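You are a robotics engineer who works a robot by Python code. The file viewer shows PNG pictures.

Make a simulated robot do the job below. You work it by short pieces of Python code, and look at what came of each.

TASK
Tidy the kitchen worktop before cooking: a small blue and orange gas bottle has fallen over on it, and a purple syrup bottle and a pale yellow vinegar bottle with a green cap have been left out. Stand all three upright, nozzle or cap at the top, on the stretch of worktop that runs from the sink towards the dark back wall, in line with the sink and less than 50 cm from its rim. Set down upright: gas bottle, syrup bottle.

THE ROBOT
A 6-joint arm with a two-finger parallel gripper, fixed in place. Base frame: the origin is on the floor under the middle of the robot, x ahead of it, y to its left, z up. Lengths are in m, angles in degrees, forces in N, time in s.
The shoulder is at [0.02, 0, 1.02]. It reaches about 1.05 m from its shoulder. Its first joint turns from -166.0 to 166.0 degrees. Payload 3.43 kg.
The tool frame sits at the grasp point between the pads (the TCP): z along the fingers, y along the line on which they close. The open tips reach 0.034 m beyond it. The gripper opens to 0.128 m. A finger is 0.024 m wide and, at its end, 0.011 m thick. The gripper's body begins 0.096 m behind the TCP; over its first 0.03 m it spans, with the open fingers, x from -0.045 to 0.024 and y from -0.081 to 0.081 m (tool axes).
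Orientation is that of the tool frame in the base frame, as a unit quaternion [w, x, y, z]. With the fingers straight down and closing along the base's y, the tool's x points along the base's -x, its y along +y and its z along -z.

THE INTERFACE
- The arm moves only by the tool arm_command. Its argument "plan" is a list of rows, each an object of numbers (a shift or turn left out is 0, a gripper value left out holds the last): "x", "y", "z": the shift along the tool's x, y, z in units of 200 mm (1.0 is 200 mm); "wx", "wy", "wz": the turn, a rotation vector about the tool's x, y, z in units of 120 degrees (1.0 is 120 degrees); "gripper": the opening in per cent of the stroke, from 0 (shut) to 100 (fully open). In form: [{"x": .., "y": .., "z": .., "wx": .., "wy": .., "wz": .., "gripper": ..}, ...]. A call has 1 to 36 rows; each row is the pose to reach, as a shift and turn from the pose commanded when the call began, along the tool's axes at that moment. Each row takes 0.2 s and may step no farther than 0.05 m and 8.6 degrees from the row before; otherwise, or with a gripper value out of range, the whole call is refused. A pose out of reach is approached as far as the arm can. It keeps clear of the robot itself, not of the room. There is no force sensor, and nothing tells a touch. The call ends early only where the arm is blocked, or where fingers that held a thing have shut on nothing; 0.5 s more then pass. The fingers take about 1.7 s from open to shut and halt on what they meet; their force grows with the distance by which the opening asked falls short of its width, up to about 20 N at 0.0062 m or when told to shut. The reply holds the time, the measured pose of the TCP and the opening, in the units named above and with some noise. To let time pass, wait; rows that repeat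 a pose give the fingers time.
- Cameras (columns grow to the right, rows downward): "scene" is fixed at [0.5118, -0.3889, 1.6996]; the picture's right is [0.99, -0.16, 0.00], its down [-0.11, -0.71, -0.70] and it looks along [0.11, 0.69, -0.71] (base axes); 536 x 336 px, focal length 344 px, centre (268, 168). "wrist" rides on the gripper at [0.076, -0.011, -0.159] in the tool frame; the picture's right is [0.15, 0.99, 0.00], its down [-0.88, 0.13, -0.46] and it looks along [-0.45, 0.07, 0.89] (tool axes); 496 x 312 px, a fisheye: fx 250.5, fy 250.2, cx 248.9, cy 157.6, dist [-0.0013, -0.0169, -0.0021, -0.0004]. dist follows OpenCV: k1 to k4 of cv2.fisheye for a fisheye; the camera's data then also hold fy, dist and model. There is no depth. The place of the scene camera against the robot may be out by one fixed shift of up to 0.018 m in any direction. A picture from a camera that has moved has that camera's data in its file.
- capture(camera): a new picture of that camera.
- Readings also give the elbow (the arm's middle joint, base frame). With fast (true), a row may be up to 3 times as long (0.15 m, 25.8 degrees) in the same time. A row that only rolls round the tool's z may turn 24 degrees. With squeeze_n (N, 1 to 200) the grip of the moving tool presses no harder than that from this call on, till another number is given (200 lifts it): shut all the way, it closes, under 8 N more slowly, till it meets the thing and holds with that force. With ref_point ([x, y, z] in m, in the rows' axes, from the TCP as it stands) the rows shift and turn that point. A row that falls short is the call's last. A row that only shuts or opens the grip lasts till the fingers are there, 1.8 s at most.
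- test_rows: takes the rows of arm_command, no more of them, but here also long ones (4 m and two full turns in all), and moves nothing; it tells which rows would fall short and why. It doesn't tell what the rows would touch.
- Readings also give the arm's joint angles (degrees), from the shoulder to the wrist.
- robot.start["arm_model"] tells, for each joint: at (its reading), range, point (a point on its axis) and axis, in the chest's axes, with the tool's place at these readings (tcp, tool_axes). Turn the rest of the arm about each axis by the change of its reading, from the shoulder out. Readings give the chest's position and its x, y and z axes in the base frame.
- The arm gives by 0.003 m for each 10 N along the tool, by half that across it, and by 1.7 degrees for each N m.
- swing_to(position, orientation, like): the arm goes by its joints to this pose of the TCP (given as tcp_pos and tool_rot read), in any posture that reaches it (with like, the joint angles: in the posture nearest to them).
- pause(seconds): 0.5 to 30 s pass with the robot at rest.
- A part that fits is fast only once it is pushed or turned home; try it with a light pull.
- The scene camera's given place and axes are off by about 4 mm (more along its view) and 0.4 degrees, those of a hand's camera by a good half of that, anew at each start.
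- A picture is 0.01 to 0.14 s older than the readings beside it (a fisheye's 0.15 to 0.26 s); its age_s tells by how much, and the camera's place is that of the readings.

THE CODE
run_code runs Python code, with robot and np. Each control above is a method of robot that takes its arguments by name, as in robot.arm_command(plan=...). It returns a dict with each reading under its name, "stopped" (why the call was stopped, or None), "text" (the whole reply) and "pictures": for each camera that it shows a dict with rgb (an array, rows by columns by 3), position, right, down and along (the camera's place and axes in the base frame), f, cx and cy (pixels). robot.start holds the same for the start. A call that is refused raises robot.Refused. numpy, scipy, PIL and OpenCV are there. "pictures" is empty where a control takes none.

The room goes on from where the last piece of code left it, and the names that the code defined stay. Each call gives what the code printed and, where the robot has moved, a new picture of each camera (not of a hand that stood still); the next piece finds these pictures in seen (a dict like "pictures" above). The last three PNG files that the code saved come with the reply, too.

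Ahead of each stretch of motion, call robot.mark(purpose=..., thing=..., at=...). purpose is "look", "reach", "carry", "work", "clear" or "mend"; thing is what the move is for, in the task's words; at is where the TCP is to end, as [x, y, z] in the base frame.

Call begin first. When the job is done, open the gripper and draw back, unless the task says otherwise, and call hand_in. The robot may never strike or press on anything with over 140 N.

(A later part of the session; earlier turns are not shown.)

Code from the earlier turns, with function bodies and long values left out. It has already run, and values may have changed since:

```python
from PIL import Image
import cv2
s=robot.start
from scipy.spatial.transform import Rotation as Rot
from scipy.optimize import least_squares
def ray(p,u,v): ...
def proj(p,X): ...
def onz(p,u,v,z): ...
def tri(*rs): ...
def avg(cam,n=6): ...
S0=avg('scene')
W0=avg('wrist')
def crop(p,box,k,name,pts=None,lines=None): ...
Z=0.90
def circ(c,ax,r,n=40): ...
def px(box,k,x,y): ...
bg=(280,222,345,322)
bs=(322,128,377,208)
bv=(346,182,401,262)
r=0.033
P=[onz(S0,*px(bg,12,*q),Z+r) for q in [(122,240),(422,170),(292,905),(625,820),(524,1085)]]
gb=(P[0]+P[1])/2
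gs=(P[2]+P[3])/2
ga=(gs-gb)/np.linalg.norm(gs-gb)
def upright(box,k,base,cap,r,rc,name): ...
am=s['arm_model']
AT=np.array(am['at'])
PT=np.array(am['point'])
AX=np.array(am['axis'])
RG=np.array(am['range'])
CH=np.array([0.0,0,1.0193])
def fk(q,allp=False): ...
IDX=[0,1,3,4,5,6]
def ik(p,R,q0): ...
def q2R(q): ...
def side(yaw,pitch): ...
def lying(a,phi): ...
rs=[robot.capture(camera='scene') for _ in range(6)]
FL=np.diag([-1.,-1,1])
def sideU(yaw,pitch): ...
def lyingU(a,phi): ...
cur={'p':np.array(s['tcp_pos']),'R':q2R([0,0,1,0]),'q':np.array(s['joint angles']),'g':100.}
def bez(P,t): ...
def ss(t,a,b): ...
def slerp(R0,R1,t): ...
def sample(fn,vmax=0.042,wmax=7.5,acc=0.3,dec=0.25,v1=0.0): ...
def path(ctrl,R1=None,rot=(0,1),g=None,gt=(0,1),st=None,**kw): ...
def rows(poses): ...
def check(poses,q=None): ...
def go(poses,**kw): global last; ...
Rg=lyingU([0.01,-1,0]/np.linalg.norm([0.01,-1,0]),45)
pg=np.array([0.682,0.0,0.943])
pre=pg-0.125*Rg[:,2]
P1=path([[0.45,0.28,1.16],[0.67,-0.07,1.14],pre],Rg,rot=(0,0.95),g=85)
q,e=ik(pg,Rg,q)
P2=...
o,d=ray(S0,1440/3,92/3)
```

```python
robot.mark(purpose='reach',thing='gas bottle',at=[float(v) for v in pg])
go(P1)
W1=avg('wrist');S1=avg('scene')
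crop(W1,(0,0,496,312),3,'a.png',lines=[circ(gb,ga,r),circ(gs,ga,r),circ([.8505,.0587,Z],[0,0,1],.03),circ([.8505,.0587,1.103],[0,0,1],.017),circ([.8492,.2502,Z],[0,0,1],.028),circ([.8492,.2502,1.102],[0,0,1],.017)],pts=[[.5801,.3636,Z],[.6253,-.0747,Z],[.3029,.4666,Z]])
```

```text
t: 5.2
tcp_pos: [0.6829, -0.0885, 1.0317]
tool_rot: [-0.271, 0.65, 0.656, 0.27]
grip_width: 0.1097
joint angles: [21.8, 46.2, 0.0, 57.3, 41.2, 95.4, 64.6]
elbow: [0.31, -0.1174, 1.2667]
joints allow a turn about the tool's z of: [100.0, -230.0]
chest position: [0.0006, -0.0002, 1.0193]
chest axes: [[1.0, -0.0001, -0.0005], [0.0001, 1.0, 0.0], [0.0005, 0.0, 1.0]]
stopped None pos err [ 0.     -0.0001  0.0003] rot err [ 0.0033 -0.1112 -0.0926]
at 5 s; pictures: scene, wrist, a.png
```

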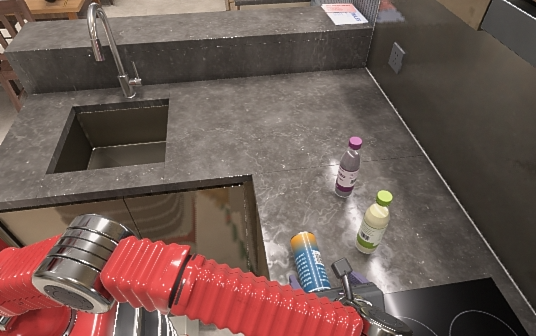

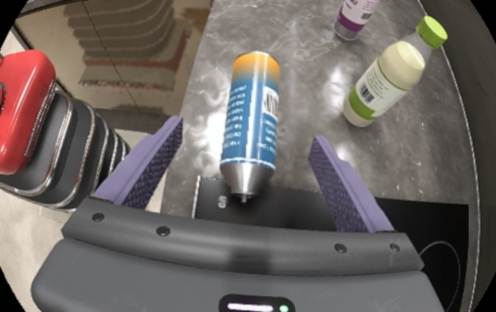

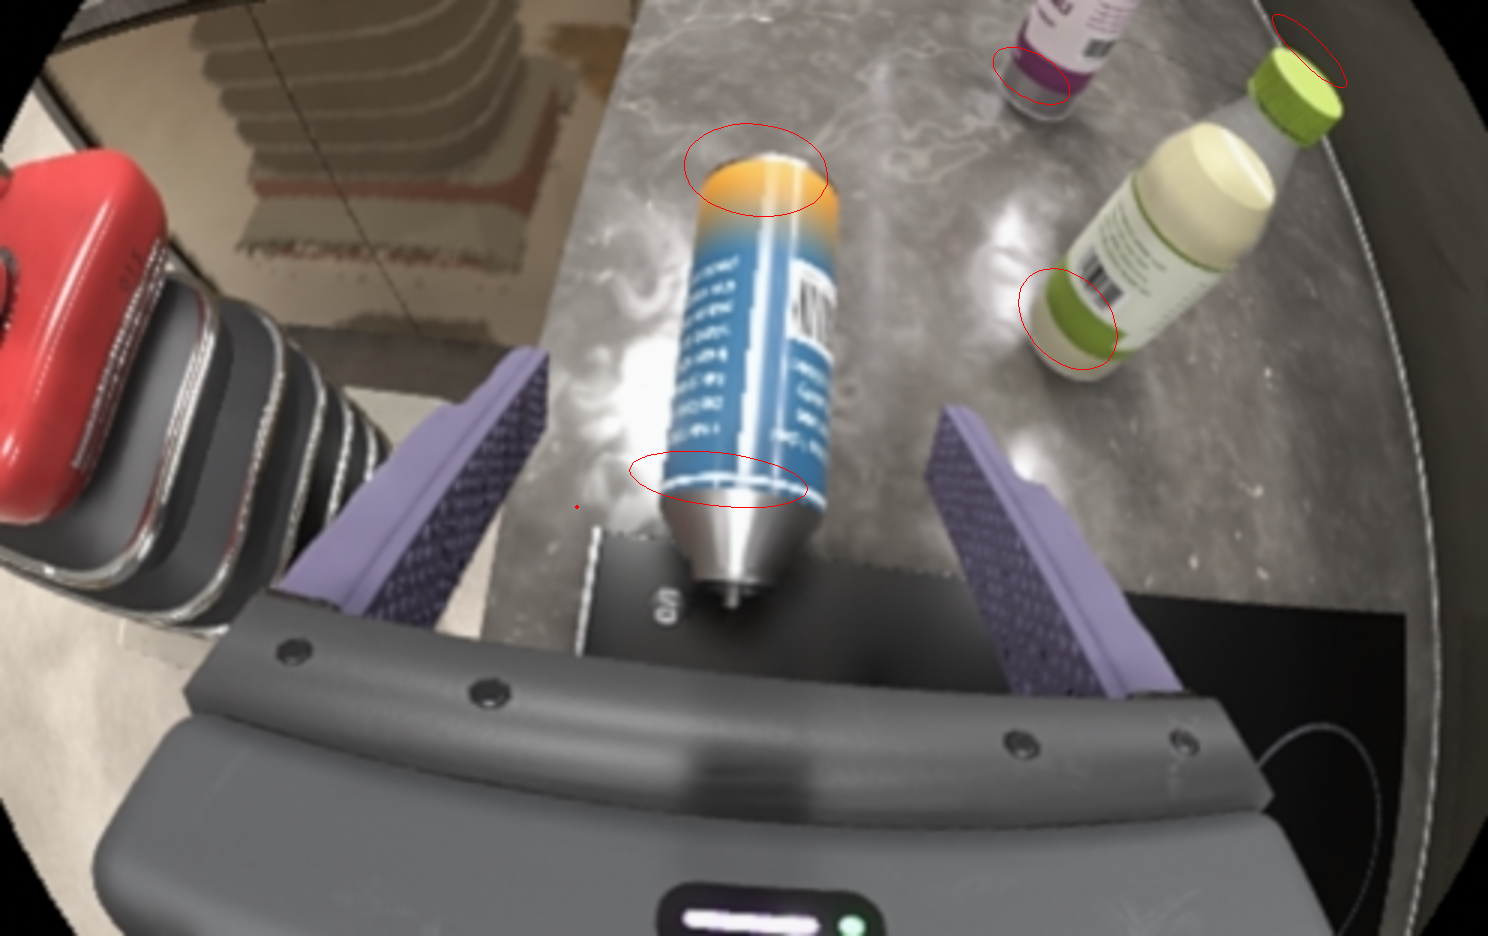

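```python
def ortho(p,z,x0,x1,y0,y1,res=0.001):
    xs=np.arange(x0,x1,res);ys=np.arange(y1,y0,-res);X,Y=np.meshgrid(xs,ys)
    uv=proj(p,np.c_[X.ravel(),Y.ravel(),np.full(X.size,z)]).astype(np.float32)-0.5
    return cv2.remap(p['rgb'],uv[:,0].reshape(X.shape),uv[:,1].reshape(X.shape),cv2.INTER_CUBIC)
def adj(p,dt,dw,local):
    M=np.c_[p['right'],p['down'],p['along']];M2=M@Rot.from_rotvec(np.radians(dw)).as_matrix();q=dict(p)
    q['position']=p['position']+(M@dt if local else dt);q['right'],q['down'],q['along']=M2.T;return q
cams={'S':S0,'W0':W0,'W1':W1}
T3=lambda x,y:(x/3,y/3)
obs={'sinkNR':{'S':T3(494,485),'W0':px((100,80),5,880,163)},'sinkFR':{'S':px((80,40),9,803,528),'W0':T3(1294,428)},
'inner':{'S':T3(755,523),'W0':px((100,80),5,548,703)},'hob1':{'S':px(bg,12,172,1035),'W1':T3(595,527)},'hob2':{'S':T3(1475,832),'W1':T3(1406,614)},
'noz':{'S':px(bg,12,524,1080),'W1':T3(731,605)},'vcap':{'S':px(bv,14,548,195),'W1':T3(1311,82)},'pwr':{'S':px(bg,12,376,1152),'W1':T3(667,606)}}
flat={'sinkNR':0,'sinkFR':0,'inner':0}
t0=np.array(s['tcp_pos'])
known=[('S',t0+[-.012,-.072,-.034],px((80,40),9,374,848),1),('S',t0+[.012,-.072,-.034],px((80,40),9,455,840),1),
('S',t0+[-.012,.064,-.034],px((80,40),9,432,566),1),('S',t0+[.012,.064,-.034],px((80,40),9,510,560),1),
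('W0',t0+[-.012,-.064,-.034],px((100,80),5,361,178),2),('W0',t0+[.012,-.064,-.034],px((100,80),5,358,305),2),
('W0',t0+[-.012,.064,-.034],px((100,80),5,1121,284),2),('W0',t0+[.012,.064,-.034],px((100,80),5,1088,400),2)]
def getcams(x): return {k:(adj(c,x[0:3],x[3:6],False) if k[0]=='S' else adj(c,x[6:9],x[9:12],True)) for k,c in cams.items()}
def BA():
    names=list(obs)
    X0=np.concatenate([tri(*[ray(cams[c],*uv) for c,uv in obs[n].items()])[0] for n in names])
    def f(x):
        C=getcams(x);res=[x[0:3]/0.009,x[3:6]/0.35,x[6:9]/0.0025,x[9:12]/0.25]
        for i,n in enumerate(names):
            X=x[13+3*i:16+3*i]
            for c,uv in obs[n].items(): res.append((proj(C[c],X)[0]-uv)/0.6)
            if n in flat: res.append([(X[2]-x[12])/0.0003])
        for c,X,uv,sg in known: res.append((proj(C[c],X)[0]-uv)/sg)
        return np.concatenate(res)
    r=least_squares(f,np.r_[np.zeros(12),0.9,X0],x_scale='jac',loss='soft_l1');x=r.x
    sd=np.sqrt(np.diag(np.linalg.inv(r.jac.T@r.jac)))
    print(x[:13]);print(sd[:13]);print('cost',r.cost,'max',np.abs(r.fun).max())
    for i,n in enumerate(names):
        if n[0]!='_': print(n,x[13+3*i:16+3*i])
    return x
xb=BA();C=getcams(xb);Z=xb[12]
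Image.fromarray(np.hstack([ortho(C[k],Z,0.55,1.2,-0.2,0.35) for k in('S','W1')])).save('a.png')
Image.fromarray(np.hstack([ortho(C[k],Z,0.0,0.7,0.3,1.0) for k in('S','W0')])).save('b.png')
crop(W1,(200,40,300,215),7,'c.png')
```

```text
[ 0.0064 -0.0018 -0.0002 -0.2427  0.0015 -0.3737  0.0022 -0.0036 -0.0006 -0.199   0.0482 -0.0241  0.8764]
[0.0047 0.0036 0.0042 0.2694 0.2647 0.1815 0.0013 0.0015 0.0019 0.2894 0.2387 0.2072 0.0033]
cost 8.118004246919398 max 2.8076633378694282
sinkNR [0.3051 0.477  0.8765]
sinkFR [0.3032 0.8541 0.8764]
inner [0.5834 0.3761 0.8764]
hob1 [ 0.634  -0.0756  0.8836]
hob2 [ 1.139  -0.0782  0.8915]
noz [ 0.6946 -0.1047  0.9102]
vcap [0.8635 0.0634 1.0912]
pwr [ 0.6693 -0.1049  0.8841]
at 5 s; pictures: a.png, b.png, c.png
```

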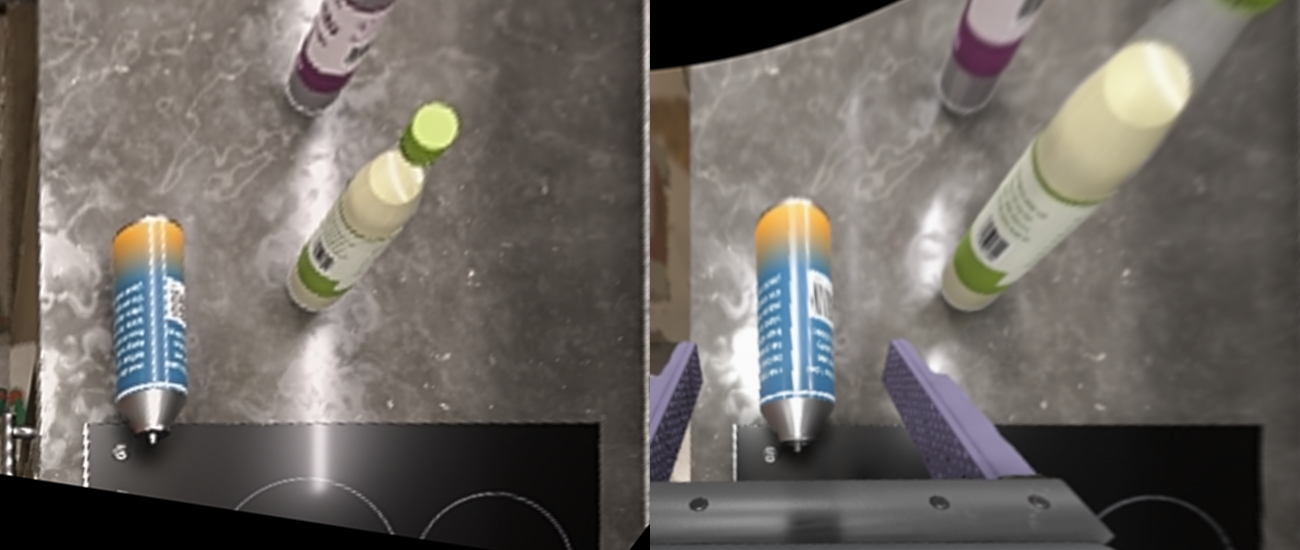

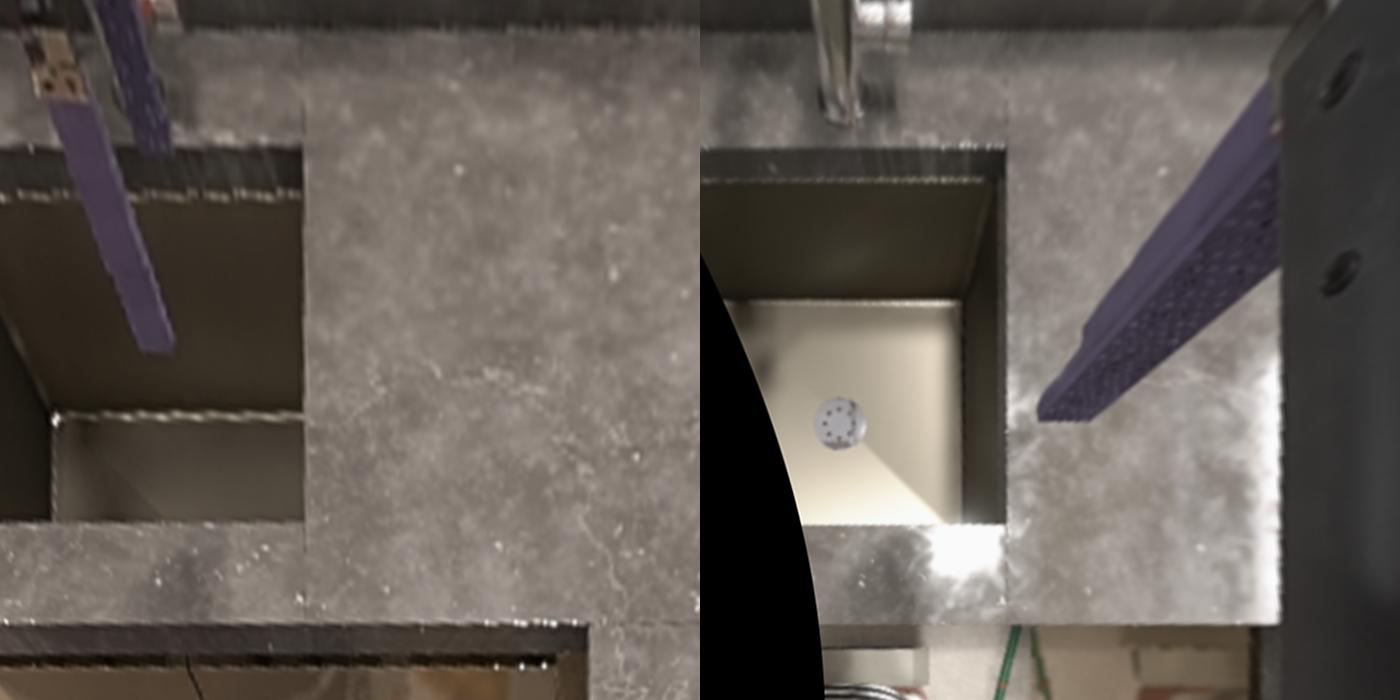

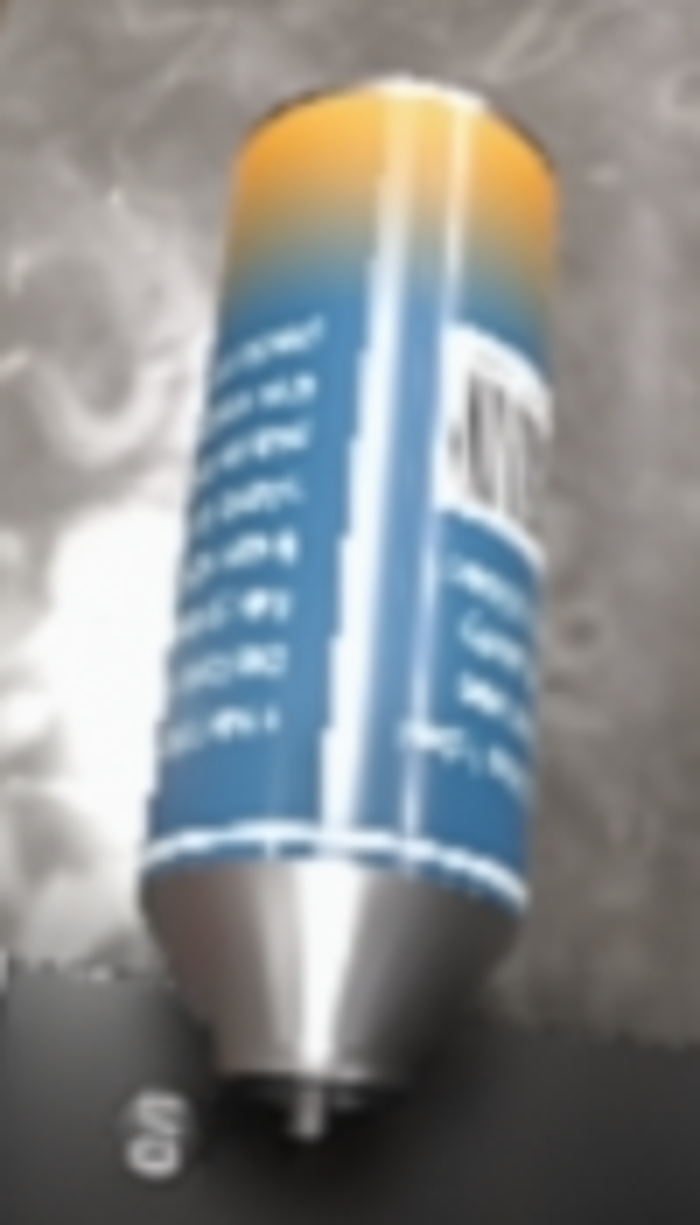

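```python
def hp(im):
    g=cv2.cvtColor(im,cv2.COLOR_RGB2GRAY).astype(np.float32);return cv2.GaussianBlur(g,(0,0),1.8)-cv2.GaussianBlur(g,(0,0),7)
def match(k1,k2,xy,h=24,sr=14,th=0.6):
    n=0
    for x,y in xy:
        e=(h+sr+15)*.001
        A=hp(ortho(C[k1],Z,x-e,x+e+.0005,y-e-.0005,y+e));B=hp(ortho(C[k2],Z,x-e,x+e+.0005,y-e-.0005,y+e));c=h+sr+15
        m=cv2.matchTemplate(B[15:-15,15:-15],A[c-h:c+h+1,c-h:c+h+1],cv2.TM_CCOEFF_NORMED)
        _,v,_,(i,j)=cv2.minMaxLoc(m)
        if v<th or not(0<i<2*sr and 0<j<2*sr): continue
        di=.5*(m[j,i-1]-m[j,i+1])/(m[j,i-1]-2*v+m[j,i+1]);dj=.5*(m[j-1,i]-m[j+1,i])/(m[j-1,i]-2*v+m[j+1,i])
        dx=(i+di-sr)*.001;dy=-(j+dj-sr)*.001
        nm='_%s%s%.3f%.3f'%(k1,k2,x,y);obs[nm]={k1:proj(C[k1],[x,y,Z])[0],k2:proj(C[k2],[x+dx,y+dy,Z])[0]};flat[nm]=0;n+=1
        print(k2,'%.2f %.2f  %.2f  %.1f %.1f'%(x,y,v,dx*1e3,dy*1e3))
match('S','W1',[(.63,.24),(.68,.25),(.73,.25),(.73,.19),(.78,.17),(.63,.18),(.625,.13),(.78,.24),(.78,.08),(.775,.03),(.99,0.0),(1.02,.07),(1.05,-.02),(1.08,.05),(.95,.02),(1.1,.15),(.99,-.04)])
match('S','W0',[(.46,.83),(.35,.8),(.36,.9),(.42,.9),(.5,.91),(.35,.72),(.5,.45),(.42,.45),(.4,.52),(.48,.55),(.5,.61),(.36,.42),(.18,.43),(.53,.52),(.4,.8)])
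xb=BA();C=getcams(xb);Z=xb[12]
```

```text
W1 0.63 0.24  0.70  1.2 -0.4
W1 0.68 0.25  0.93  1.0 -1.1
W1 0.73 0.19  0.85  0.1 -1.1
W1 0.78 0.17  0.95  1.4 0.2
W1 0.63 0.18  0.87  0.4 -1.1
W1 0.62 0.13  0.82  0.4 -1.5
W1 0.78 0.24  0.84  1.9 0.2
W1 0.78 0.08  0.82  1.8 -0.1
W1 0.78 0.03  0.77  1.4 0.6
W1 0.99 0.00  0.94  4.6 -0.4
W1 1.02 0.07  0.95  4.9 0.8
W1 1.05 -0.02  0.92  5.6 -0.4
W1 1.08 0.05  0.94  6.3 0.4
W1 0.95 0.02  0.85  3.2 -0.1
W1 1.10 0.15  0.90  6.1 1.0
W1 0.99 -0.04  0.93  5.0 -0.8
W0 0.46 0.83  0.77  3.4 -1.3
W0 0.35 0.80  0.91  3.1 -2.1
W0 0.36 0.90  0.92  3.2 -1.4
W0 0.42 0.90  0.91  3.7 -1.2
W0 0.50 0.91  0.79  3.1 -0.0
W0 0.35 0.72  0.87  3.4 -1.8
W0 0.50 0.45  0.88  2.3 -2.2
W0 0.42 0.45  0.93  2.2 -1.6
W0 0.40 0.52  0.85  2.4 -1.9
W0 0.48 0.55  0.78  2.6 -1.6
W0 0.50 0.61  0.82  2.6 -1.8
W0 0.36 0.42  0.92  2.0 -1.5
W0 0.18 0.43  0.89  3.0 -1.8
W0 0.53 0.52  0.76  2.3 -1.9
W0 0.40 0.80  0.95  3.4 -2.0
[ 0.0036  0.0001  0.003  -0.4261  0.1895 -0.4284  0.003  -0.0031 -0.0006 -0.0869 -0.1703 -0.0168  0.8783]
[0.004  0.0029 0.0029 0.1868 0.2227 0.1395 0.0012 0.0012 0.0016 0.1539 0.208  0.1448 0.0017]
cost 11.255613545120598 max 3.2360679407923483
sinkNR [0.3048 0.4757 0.8783]
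sinkFR [0.3033 0.8496 0.8782]
inner [0.582  0.3747 0.8782]
hob1 [ 0.6337 -0.0758  0.8845]
hob2 [ 1.147  -0.0762  0.8842]
noz [ 0.6943 -0.1048  0.9102]
vcap [0.8653 0.0653 1.0896]
pwr [ 0.669  -0.105   0.8839]
at 5 s; pictures: none, as the robot has not moved
```

```python
bw=(200,40,300,215)
sil=[('W1',px(bw,7,*q)) for q in [(232,180),(218,290),(186,520),(160,740),(143,850),(557,210),(551,350),(543,600),(530,850)]]+[('S',px(bg,12,*q)) for q in [(128,270),(170,440),(230,660),(280,850),(432,210),(468,330),(545,570),(608,770)]]
base=[('W1',px(bw,7,*q)) for q in [(265,117),(320,88),(405,77),(480,100),(535,145)]]+[('S',px(bg,12,*q)) for q in [(150,180),(215,135),(300,115),(380,125)]]
ring=[('W1',px(bw,7,*q)) for q in [(180,850),(280,833),(380,840),(470,868)]]+[('S',px(bg,12,*q)) for q in [(350,848),(430,810),(540,790)]]
def gasf(x):
    a=np.array([np.sin(x[2]),-np.cos(x[2]),0]);b=np.array([x[0],x[1],x[5]]);r=x[3];res=[(x[5]-r-Z)*.5]
    for c,uv in sil:
        o,d=ray(C[c],*uv);n=np.cross(d,a);res.append(abs((b-o)@n)/np.linalg.norm(n)-r)
    for L,h in((base,0),(ring,x[4])):
        for c,uv in L:
            o,d=ray(C[c],*uv);cc=circ(b+a*h,a,r,2000);cc=cc[cc[:,2]>b[2]];res.append(np.linalg.norm(np.cross(cc-o,d),axis=1).min())
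    return np.array(res)*1e3
rr=least_squares(gasf,[.69,.09,.02,.034,.15,.912],diff_step=1e-3);x=rr.x;print(x,rr.fun)
ga=np.array([np.sin(x[2]),-np.cos(x[2]),0]);gb=np.array([x[0],x[1],x[5]]);gr=x[3];gL=x[4]
crop(C['W1'],bw,7,'a.png',lines=[circ(gb,ga,gr),circ(gb+ga*gL,ga,gr)],pts=[gb+ga*.195])
crop(C['S'],bg,12,'b.png',lines=[circ(gb,ga,gr),circ(gb+ga*gL,ga,gr)],pts=[gb+ga*.195])
```

```text
[0.6897 0.091  0.0286 0.0336 0.1547 0.9101] [-0.8795  0.4784 -0.043  -0.1889 -0.7325 -0.1693  0.1544 -0.2188  0.0715 -0.0826 -0.0388  0.6331  0.3175  0.4145  0.991   0.3015 -0.0136 -0.4755
  0.3215  0.2232  0.4519  0.3852  1.1681  0.5169  0.4804  0.4871  0.6863  0.5094  0.5901  0.7022  0.3513  0.4185  0.1384  0.0163]
at 5 s; pictures: a.png, b.png
```

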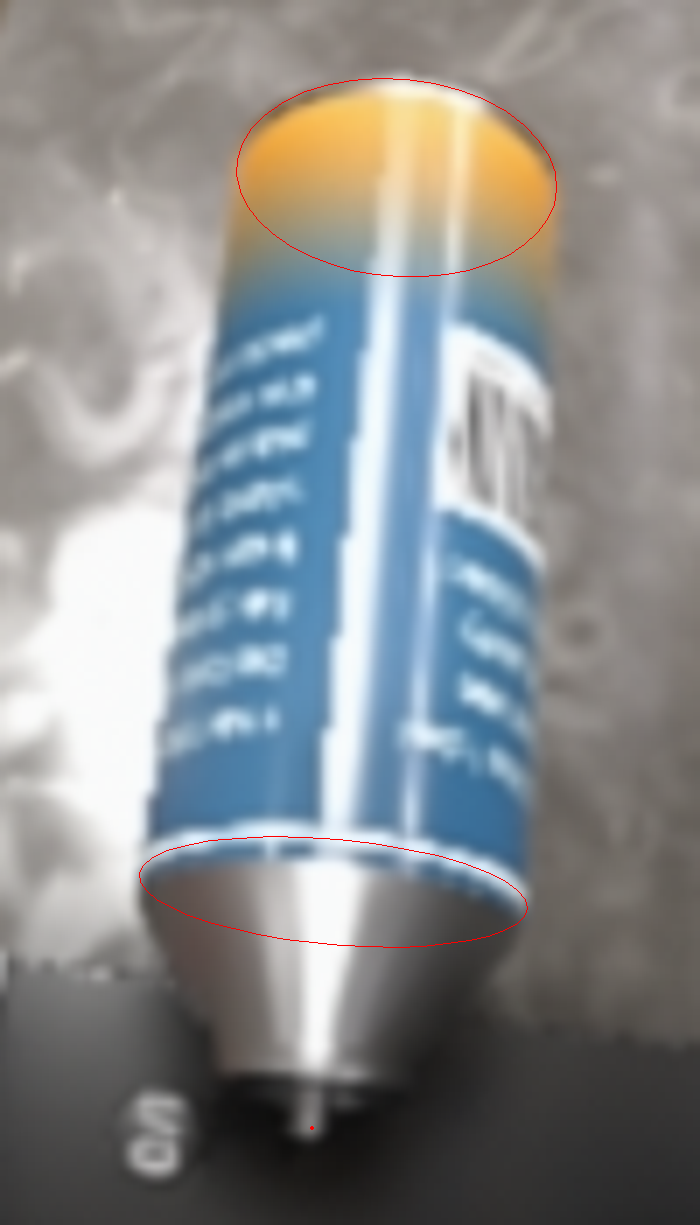

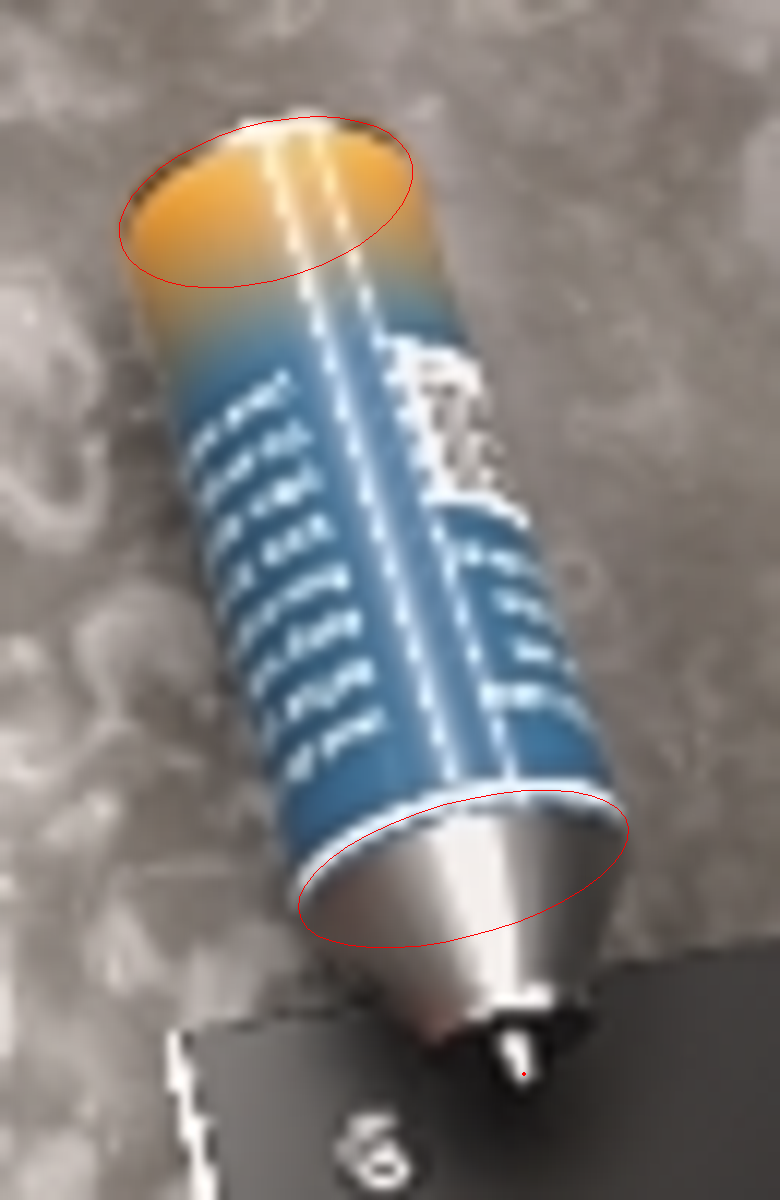

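```python
ga=np.array([.024,-1,0]);ga/=np.linalg.norm(ga);gb=np.array([.690,.091,.911])
Rg=lyingU(ga,45);pg=gb+ga*0.093+[0,0,0.008]
robot.mark(purpose='reach',thing='gas bottle',at=[float(v) for v in pg])
P=path([pg-0.07*Rg[:,2],pg],Rg,rot=(0,.7),vmax=0.03,dec=0.2)
P.append((pg,Rg,0))
go(P)
W2=avg('wrist');cams['W2']=W2;C=getcams(xb)
crop(C['W2'],(100,0,400,260),4,'a.png',lines=[circ(gb,ga,gr),circ(gb+ga*gL,ga,gr)])
```

```text
t: 9.1
tcp_pos: [0.6944, -0.0012, 0.921]
tool_rot: [-0.275, 0.644, 0.662, 0.267]
grip_width: 0.065
joint angles: [14.8, 49.0, 0.0, 68.7, 43.5, 81.2, 59.3]
elbow: [0.3366, -0.0802, 1.2519]
joints allow a turn about the tool's z of: [110.0, -230.0]
chest position: [0.0006, -0.0002, 1.0193]
chest axes: [[1.0, -0.0001, -0.0005], [0.0001, 1.0, 0.0], [0.0005, 0.0, 1.0]]
stopped None pos err [0.0022 0.0008 0.002 ] rot err [0.0771 0.0417 0.2209]
at 9 s; pictures: scene, wrist, a.png
```

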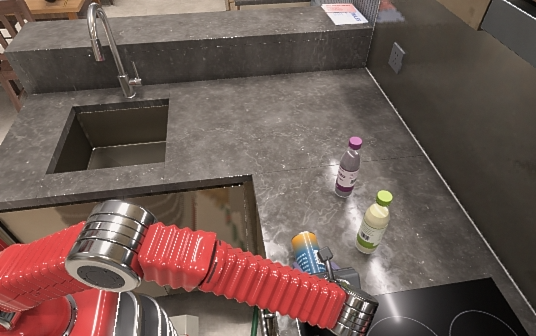

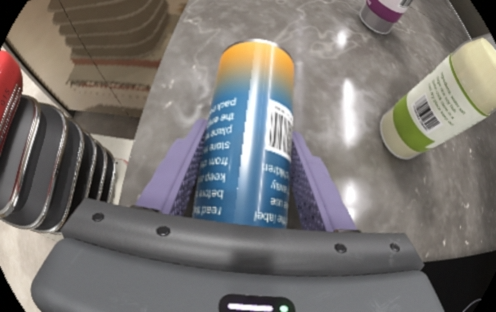

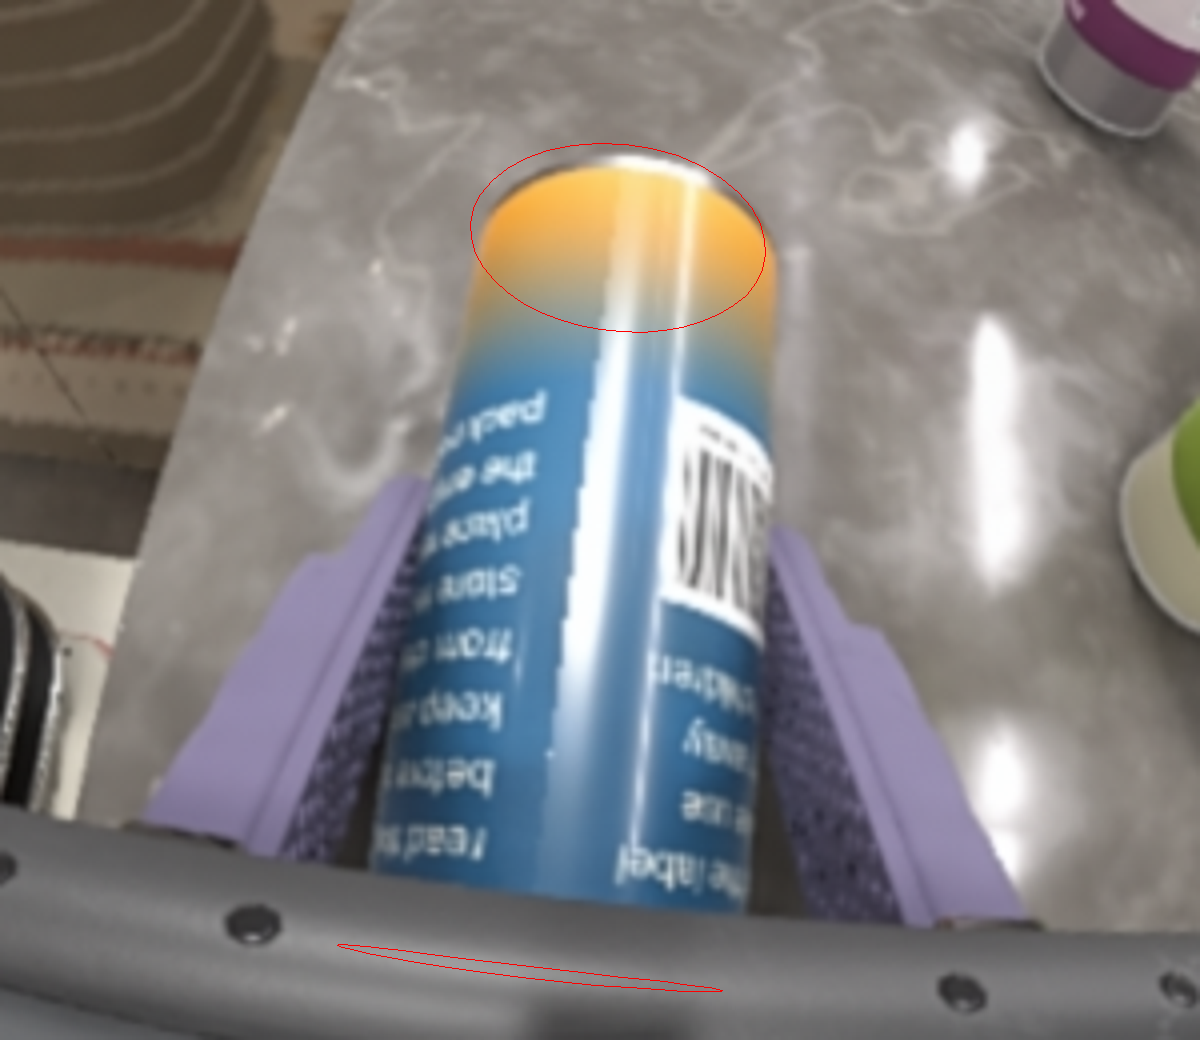

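```python
Rp=sideU(73,45);spot=np.array([0.405,0.635,Z])
baseT=Rg.T@(gb-pg)+Rg.T@ga*0.002
pp=spot-Rp@baseT;print(pp)
robot.mark(purpose='carry',thing='gas bottle',at=[float(v) for v in pp])
P=path([pg+[0,0,0.18],[0.60,0.35,1.06],pp+[0,0,.15],pp+[0,0,.02]],Rp,rot=(0.08,0.85))
print(len(P),robot.test_rows(plan=rows(P))['text'])
aT=Rg.T@ga
print(np.array([min(circ(p+R@(baseT+aT*h),R@aT,gr)[:,2].min() for h in (0,.155))-Z for p,R,g in P]))
go(P)
W3=avg('wrist');S3=avg('scene');cams['W3']=W3;cams['S3']=S3;C=getcams(xb)
b=cur['p']+Rp@baseT;L=[circ(b,[0,0,1],gr),circ(b+[0,0,gL],[0,0,1],gr)]
crop(C['W3'],(100,0,400,260),4,'a.png',lines=L)
crop(C['S3'],(150,60,250,160),9,'b.png',lines=L)
```

```text
[0.4027 0.6273 0.9693]
30 every row is in reach
[0.0072 0.0272 0.0565 0.0838 0.0993 0.1074 0.1122 0.1147 0.1158 0.1158 0.1149 0.1135 0.1116 0.1094 0.1072 0.1051 0.103  0.1012 0.0996 0.0983 0.0972
 0.0963 0.0953 0.0938 0.0903 0.0813 0.0638 0.0428 0.0265 0.02  ]
t: 15.4
tcp_pos: [0.4017, 0.627, 0.9908]
tool_rot: [0.307, -0.548, 0.744, 0.229]
grip_width: 0.065
joint angles: [-54.2, 25.8, 0.0, 98.2, 47.2, 18.2, -59.1]
elbow: [0.1413, 0.1698, 1.3622]
joints allow a turn about the tool's z of: [230.0, -110.0]
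chest position: [0.0004, -0.0001, 1.0193]
chest axes: [[1.0, 0.0, -0.0003], [0.0, 1.0, -0.0001], [0.0003, 0.0001, 1.0]]
stopped None pos err [-0.001  -0.0003  0.0015] rot err [ 0.0971  0.2266 -0.1508]
at 15 s; pictures: scene, wrist, a.png, b.png
```

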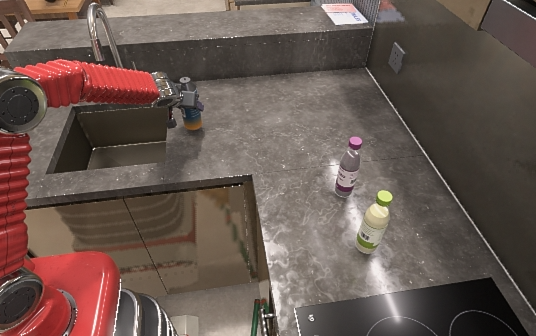

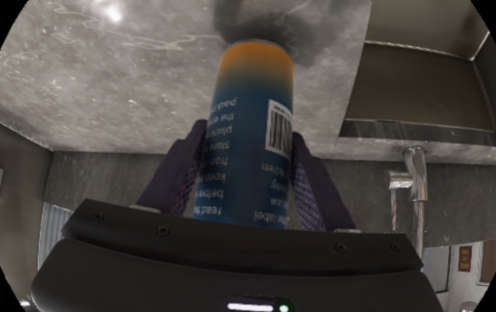

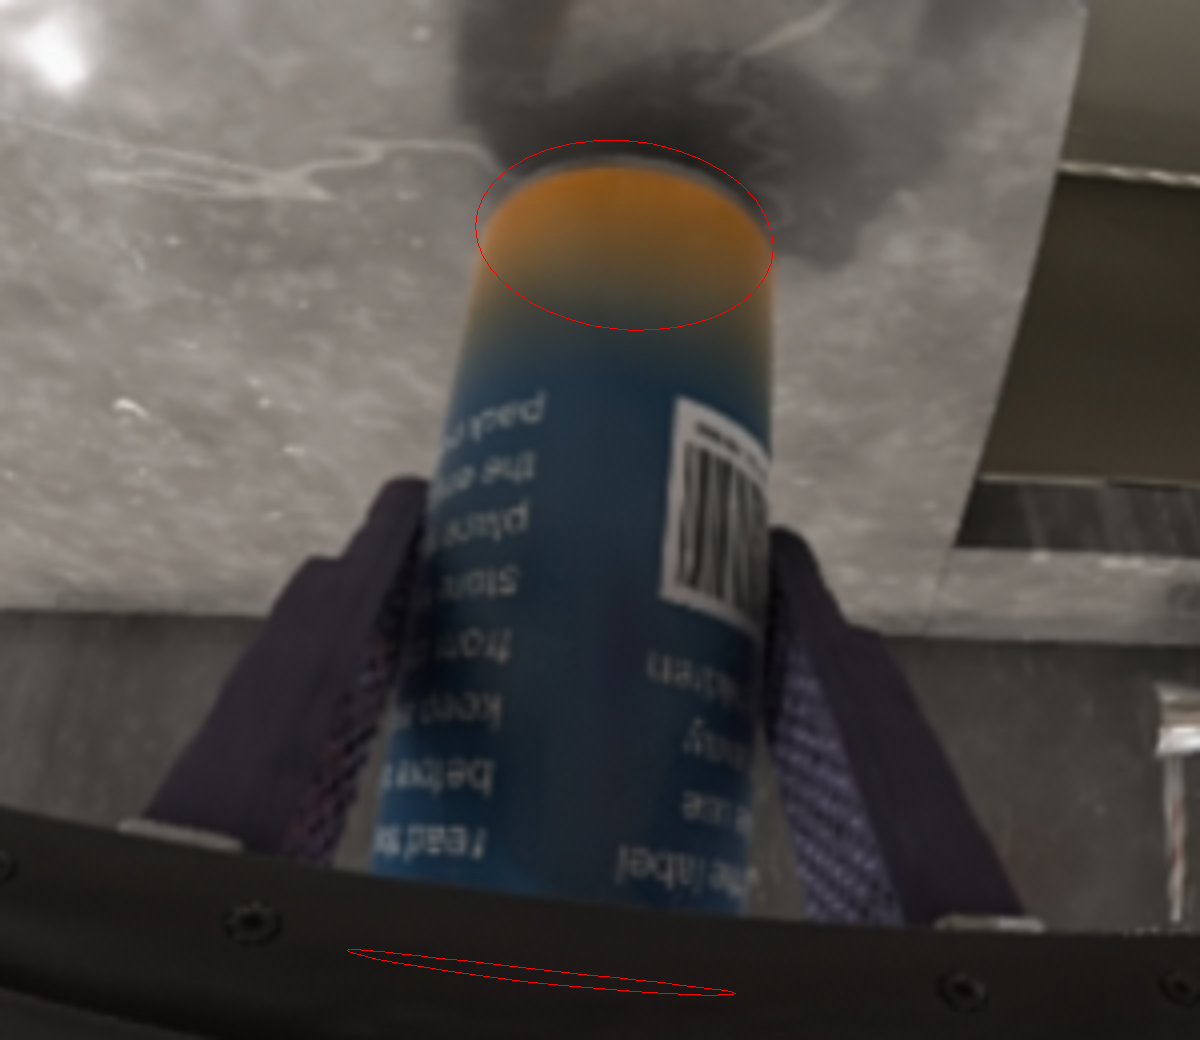

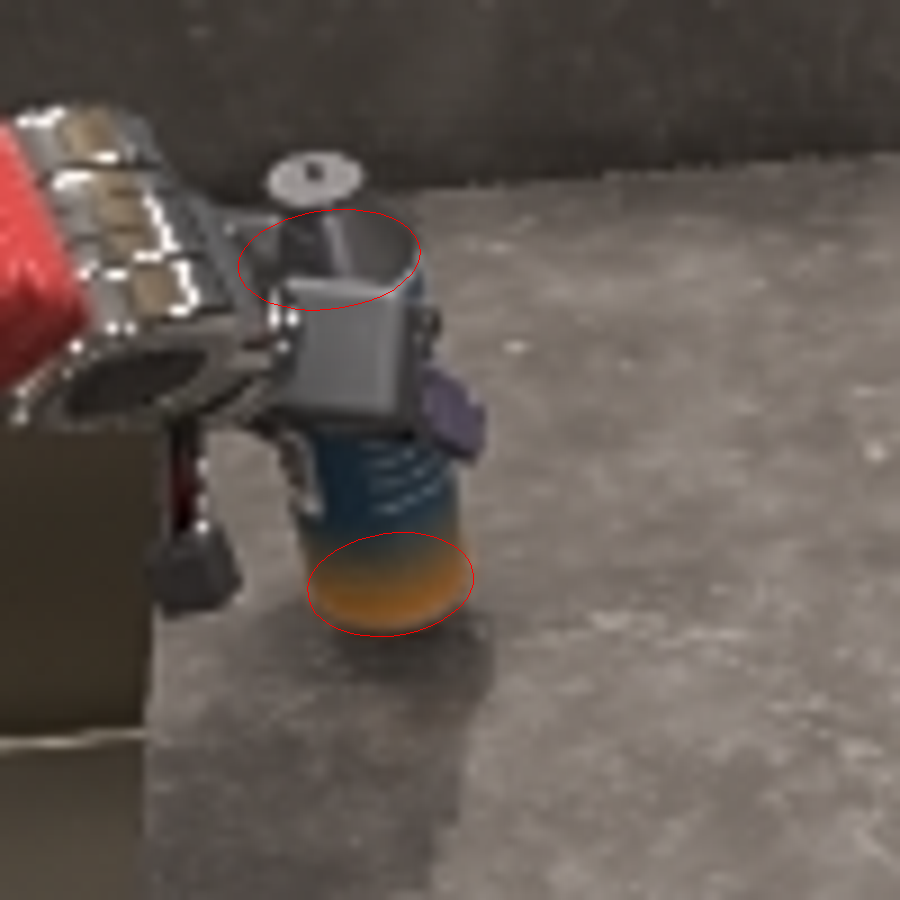

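```python
bb=(100,0)
obs['sinkFR']['W3']=px(bb,4,954,547)
match('W1','W2',[(.63,.24),(.68,.25),(.73,.25),(.73,.19),(.78,.17),(.63,.18),(.625,.13),(.78,.24),(.78,.08),(.775,.03)])
match('S','W3',[(.5,.63),(.55,.62),(.55,.7),(.61,.73),(.52,.8),(.64,.55),(.56,.56),(.6,.65),(.68,.64),(.35,.76)],th=.55)
xb=BA();C=getcams(xb);Z=xb[12]
# base of the held bottle from the wrist picture
pts=[px(bb,4,*q) for q in [(500,200),(550,169),(620,155),(700,172),(750,208)]];sl=[px(bb,4,*q) for q in [(478,265),(452,400),(405,660),(372,850),(775,270),(773,420),(762,700),(750,890)]]
def ff(x):
    b=x[:3];a=np.array([x[3],x[4],1.]);a/=np.linalg.norm(a);r=x[5];res=[(r-.0335)*1,x[3]*.03,x[4]*.03]
    for uv in pts:
        o,d=ray(C['W3'],*uv);cc=circ(b,a,r,3000);res.append(np.linalg.norm(np.cross(cc-o,d),axis=1).min())
    for uv in sl:
        o,d=ray(C['W3'],*uv);n=np.cross(d,a);res.append(abs((b-o)@n)/np.linalg.norm(n)-r)
    return np.array(res)*1e3
print(least_squares(ff,[.405,.635,.9,0.001,0.001,.0335],diff_step=1e-3).x)
def basefit(L,x0):
    Pn=np.array([onz(C[c],*uv,Z+.002) for c,uv in L])
    r_=least_squares(lambda x:np.linalg.norm(Pn[:,:2]-x[:2],axis=1)-x[2],x0);return r_.x,r_.fun
print(basefit([('W2',px(bb,4,*q)) for q in[(1040,60),(1052,95),(1090,125),(1130,137),(1160,128)]]+[('S',px(bs,14,*q)) for q in[(182,880),(215,940),(300,978),(370,962),(412,915)]],[.86,.26,.027]))
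print(onz(C['S'],*px(bs,14,475,180),1.087))
```

```text
W2 0.73 0.19  0.63  -0.3 -3.1
W2 0.63 0.18  0.98  0.9 -2.5
W2 0.62 0.13  0.93  1.0 -2.2
W3 0.50 0.63  0.86  -1.9 0.3
W3 0.55 0.62  0.91  -2.4 0.2
W3 0.55 0.70  0.91  -2.5 -0.2
W3 0.61 0.73  0.93  -2.9 -0.6
W3 0.64 0.55  0.95  -3.3 1.3
W3 0.60 0.65  0.96  -2.6 0.3
W3 0.68 0.64  0.91  -2.9 -0.1
W3 0.35 0.76  0.62  -2.7 -0.7
[ 0.0022  0.0005  0.0027 -0.4225  0.2562 -0.5196  0.003  -0.0035 -0.0002 -0.124  -0.149  -0.0943  0.8768]
[0.0035 0.0023 0.0029 0.1653 0.175  0.1176 0.0011 0.0011 0.0013 0.1339 0.161  0.1031 0.0012]
cost 15.829890087218832 max 3.2352647613928793
sinkNR [0.305  0.4759 0.8768]
sinkFR [0.3036 0.8494 0.8768]
inner [0.5833 0.3752 0.8768]
hob1 [ 0.6339 -0.0756  0.8842]
hob2 [ 1.1482 -0.0753  0.8836]
noz [ 0.6945 -0.1045  0.91  ]
vcap [0.8653 0.0661 1.0893]
pwr [ 0.6692 -0.1047  0.8838]
[ 0.4049  0.6411  0.8973 -0.0042 -0.0114  0.0335]
(array([0.8612, 0.2576, 0.026 ]), array([ 0.0002,  0.0033,  0.0026,  0.0001,  0.0019, -0.0009, -0.0022, -0.0021, -0.0026, -0.0003]))
[0.8626 0.2623 1.087 ]
at 15 s; pictures: none, as the robot has not moved
```

```python
pp=cur['p']-[0,0,0.0215]
robot.mark(purpose='carry',thing='gas bottle',at=[float(v) for v in pp])
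go(path([pp],vmax=0.012,acc=.5,dec=.25))
W4=avg('wrist');crop(W4,(100,0,400,260),4,'a.png')
```

```text
t: 16.7
tcp_pos: [0.4035, 0.6282, 0.9724]
tool_rot: [0.307, -0.548, 0.743, 0.228]
grip_width: 0.065
joint angles: [-54.2, 27.2, 0.0, 99.0, 52.6, 16.7, -64.8]
elbow: [0.1488, 0.1765, 1.3559]
joints allow a turn about the tool's z of: [240.0, -110.0]
chest position: [0.0003, -0.0001, 1.0193]
chest axes: [[1.0, 0.0, -0.0002], [0.0, 1.0, -0.0001], [0.0002, 0.0001, 1.0]]
stopped None pos err [0.0008 0.0009 0.0046] rot err [ 0.0382  0.1285 -0.1232]
at 17 s; pictures: scene, wrist, a.png
```

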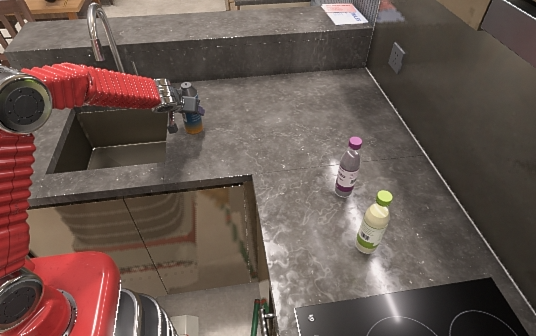

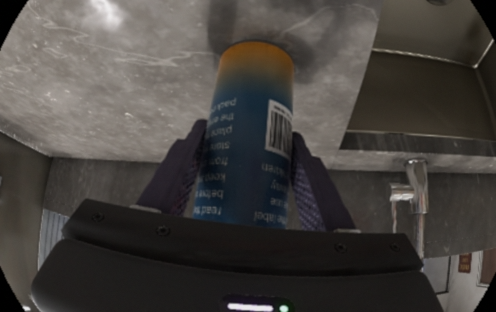

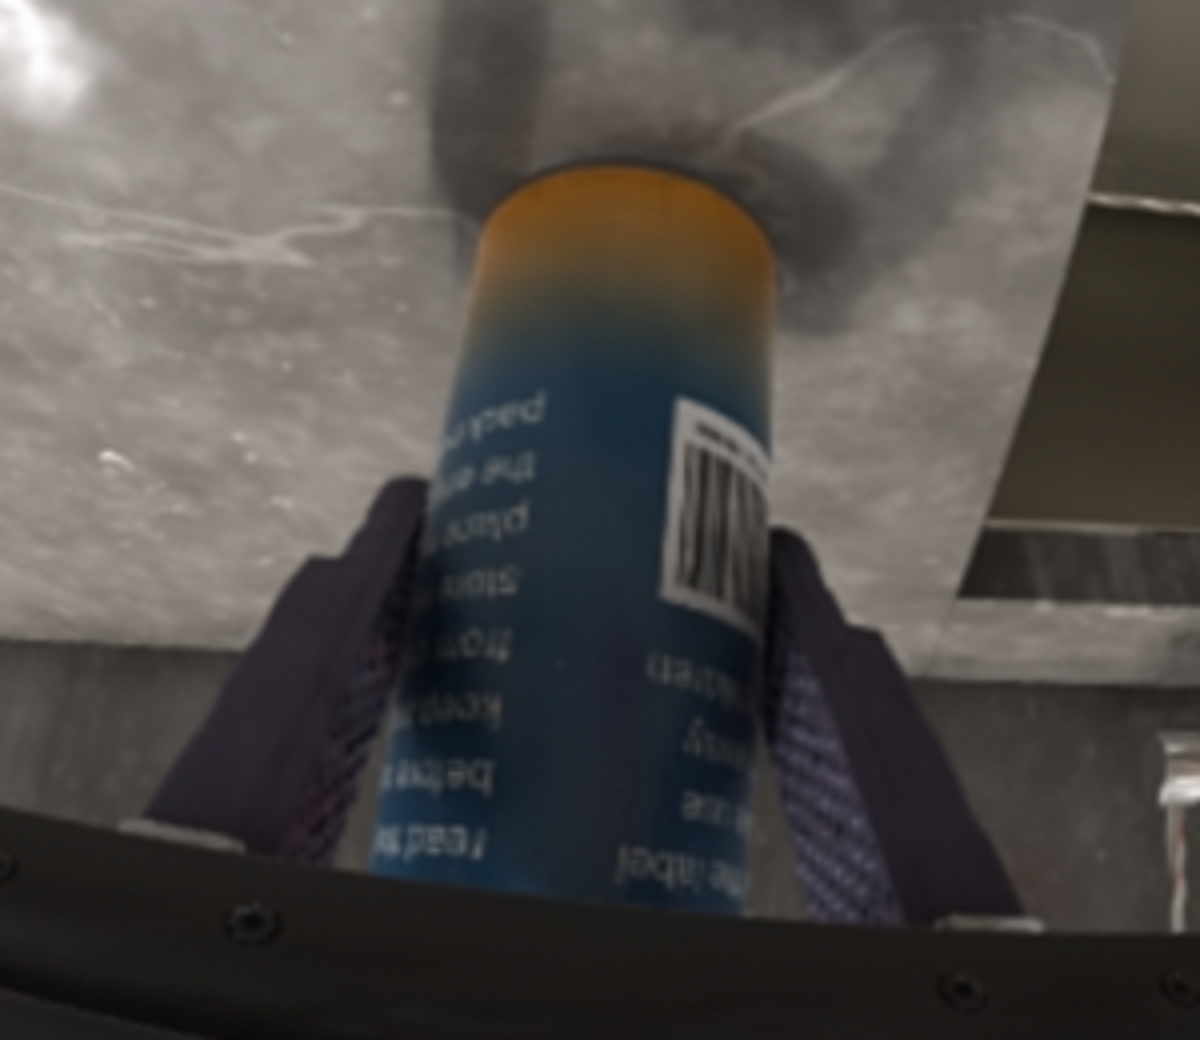

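```python
def handpts(g):
    w=max(g,45)*.00064;L=[]
    for sgn in(-1,1):
        L+=[[x,sgn*(w+t),z] for x in(-.012,0,.012) for z in np.linspace(-.096,.034,14) for t in(0,.011 if z>0.01 else .02)]
    L+=[[x,y,z] for x in(-.045,-.01,.024) for y in np.linspace(-.085,.085,11) for z in(-.096,-.13,-.17)]
    L+=[[.076+a,-.011+b,-.165+c] for a in(-.02,.025) for b in(-.025,.025) for c in(-.025,.02)]
    return np.array(L)
def clear(poses,cyls):
    out={}
    for n,(x,y,r,top) in cyls.items():
        ds=[]
        for p,R,g in poses:
            H=handpts(g)@R.T+p;dr=np.hypot(H[:,0]-x,H[:,1]-y)-r;dz=H[:,2]-top
            ds.append(np.min(np.where((dr>0)&(dz>0),np.hypot(dr,dz),np.maximum(dr,dz))))
        print(n,np.round(np.array(ds)*1e3).astype(int))
cyl={'gas':(.405,.638,.034,1.075),'syrup':(.862,.260,.029,1.09),'vin':(.865,.066,.031,1.09)}
st=dict(cur);st['g']=80
Pa=[(cur['p'],cur['R'],80)]+path([cur['p']-0.125*cur['R'][:,2]],st=st,dec=.4)
Rs=sideU(22,45);ps=np.array([.862,.260,Z+0.100])-0.008*Rs[:,2];pre=ps-0.115*Rs[:,2]
st=dict(p=Pa[-1][0],R=Pa[-1][1],g=80)
Pb=path([[.41,.43,1.10],[.68,.20,1.12],pre],Rs,st=st,acc=.4)
clear(Pa+Pb,cyl);q=check(Pa+Pb);print(ik(ps,Rs,q))
```

```text
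gas [ 13  16  16  19  33  45  50  52  61  78  98 124 154 187 223 259 294 329 359 381 399 410 415 416]
syrup [440 439 437 435 435 435 435 430 415 393 368 336 300 266 231 196 163 133 108  86  68  57  49  46]
vin [554 551 546 537 529 525 524 518 501 475 447 416 385 354 322 282 243 204 166 129 102  86  80  79]
[0.4027 0.6273 0.9678] [-54.  28.  99.  55.  16. -67.] 0.000 80
[0.4013 0.6229 0.9724] [-54.  27. 100.  54.  16. -67.] 0.000 80
[0.3975 0.6106 0.9853] [-54.  24. 102.  53.  17. -66.] 0.000 80
[0.3913 0.5903 1.0065] [-53.  20. 105.  51.  18. -64.] 0.000 80
[0.3836 0.565  1.0329] [-52.  15. 107.  47.  20. -61.] 0.000 80
[0.3786 0.5486 1.0501] [-51.  12. 109.  45.  22. -59.] 0.000 80
[0.3768 0.5428 1.0561] [-51.  11. 110.  44.  23. -58.] 0.000 80
[0.3794 0.5349 1.0591] [-50.  10. 110.  45.  23. -59.] 0.000 80
[0.3888 0.5143 1.066 ] [-48.   9. 111.  45.  24. -60.] 0.000 80
[0.4077 0.4835 1.0746] [-44.   6. 113.  45.  26. -60.] 0.000 80
[0.4311 0.4525 1.0817] [-40.   5. 113.  44.  26. -60.] 0.000 80
[0.4568 0.4229 1.0872] [-37.   4. 113.  43.  27. -58.] 0.000 80
[0.4841 0.3946 1.0916] [-33.   4. 113.  41.  27. -56.] 0.000 80
[0.5127 0.3675 1.0948] [-30.   4. 112.  39.  27. -54.] 0.000 80
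[0.5425 0.3416 1.097 ] [-27.   5. 110.  37.  26. -50.] 0.000 80
[0.5734 0.3169 1.0981] [-24.   7. 108.  35.  26. -47.] 0.000 80
[0.6054 0.2936 1.098 ] [-22.   9. 106.  31.  25. -42.] 0.000 80
[0.6385 0.2721 1.0966] [-20.  12. 102.  27.  24. -37.] 0.000 80
[0.6729 0.2528 1.0934] [-18.  15.  99.  23.  24. -30.] 0.000 80
[0.7086 0.2369 1.0878] [-16.  19.  94.  18.  24. -24.] 0.000 80
[0.74   0.2277 1.0803] [-16.  23.  89.  15.  24. -19.] 0.000 80
[0.7628 0.2252 1.0725] [-15.  26.  85.  13.  24. -17.] 0.000 80
[0.7764 0.2263 1.0664] [-15.  28.  83.  12.  24. -16.] 0.000 80
[0.7814 0.2274 1.0638] [-15.  29.  82.  12.  25. -16.] 0.000 80
(array([-15.8884,  45.3457,   0.    ,  66.5159,  10.8003,  23.6896, -14.2479]), np.float64(4.414143190185856e-15))
at 17 s; pictures: none, as the robot has not moved
```

```python
robot.mark(purpose='clear',thing='gas bottle',at=[float(v) for v in Pa[-1][0]])
go(Pa)
if last['stopped'] is None:
    robot.mark(purpose='reach',thing='syrup bottle',at=[float(v) for v in ps])
    go(Pb)
W5=avg('wrist');S5=avg('scene');cams['W5']=W5;cams['S5']=S5;C=getcams(xb)
crop(C['W5'],(100,0,400,260),4,'a.png',lines=[circ([.862,.26,Z+h],[0,0,1],.028) for h in(0,.05,.1)])
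crop(C['S5'],(150,60,250,160),9,'b.png',lines=[circ([.405,.638,Z+h],[0,0,1],gr) for h in(0,gL)])
```

```text
t: 19.3
tcp_pos: [0.3767, 0.5436, 1.0589]
tool_rot: [0.307, -0.548, 0.743, 0.228]
grip_width: 0.1022
joint angles: [-50.8, 10.8, 0.0, 109.1, 43.2, 23.0, -56.8]
elbow: [0.0915, 0.0884, 1.4066]
joints allow a turn about the tool's z of: [230.0, -110.0]
chest position: [0.0003, -0.0001, 1.0193]
chest axes: [[1.0, 0.0, -0.0002], [0.0, 1.0, -0.0001], [0.0002, 0.0001, 1.0]]
stopped None pos err [-0.0001  0.0008  0.0028] rot err [ 0.0382  0.1285 -0.1232]
t: 23.2
tcp_pos: [0.7826, 0.2279, 1.0658]
tool_rot: [0.376, -0.175, 0.907, 0.074]
grip_width: 0.1022
joint angles: [-15.1, 29.1, 0.0, 81.6, 11.7, 24.9, -15.4]
elbow: [0.2412, 0.0586, 1.3483]
joints allow a turn about the tool's z of: [190.0, -150.0]
chest position: [0.0006, -0.0002, 1.0193]
chest axes: [[1.0, 0.0, -0.0005], [0.0, 1.0, 0.0], [0.0005, 0.0, 1.0]]
stopped None pos err [0.0012 0.0005 0.002 ] rot err [ 0.1634 -0.0015 -0.0961]
at 23 s; pictures: scene, wrist, a.png, b.png
```

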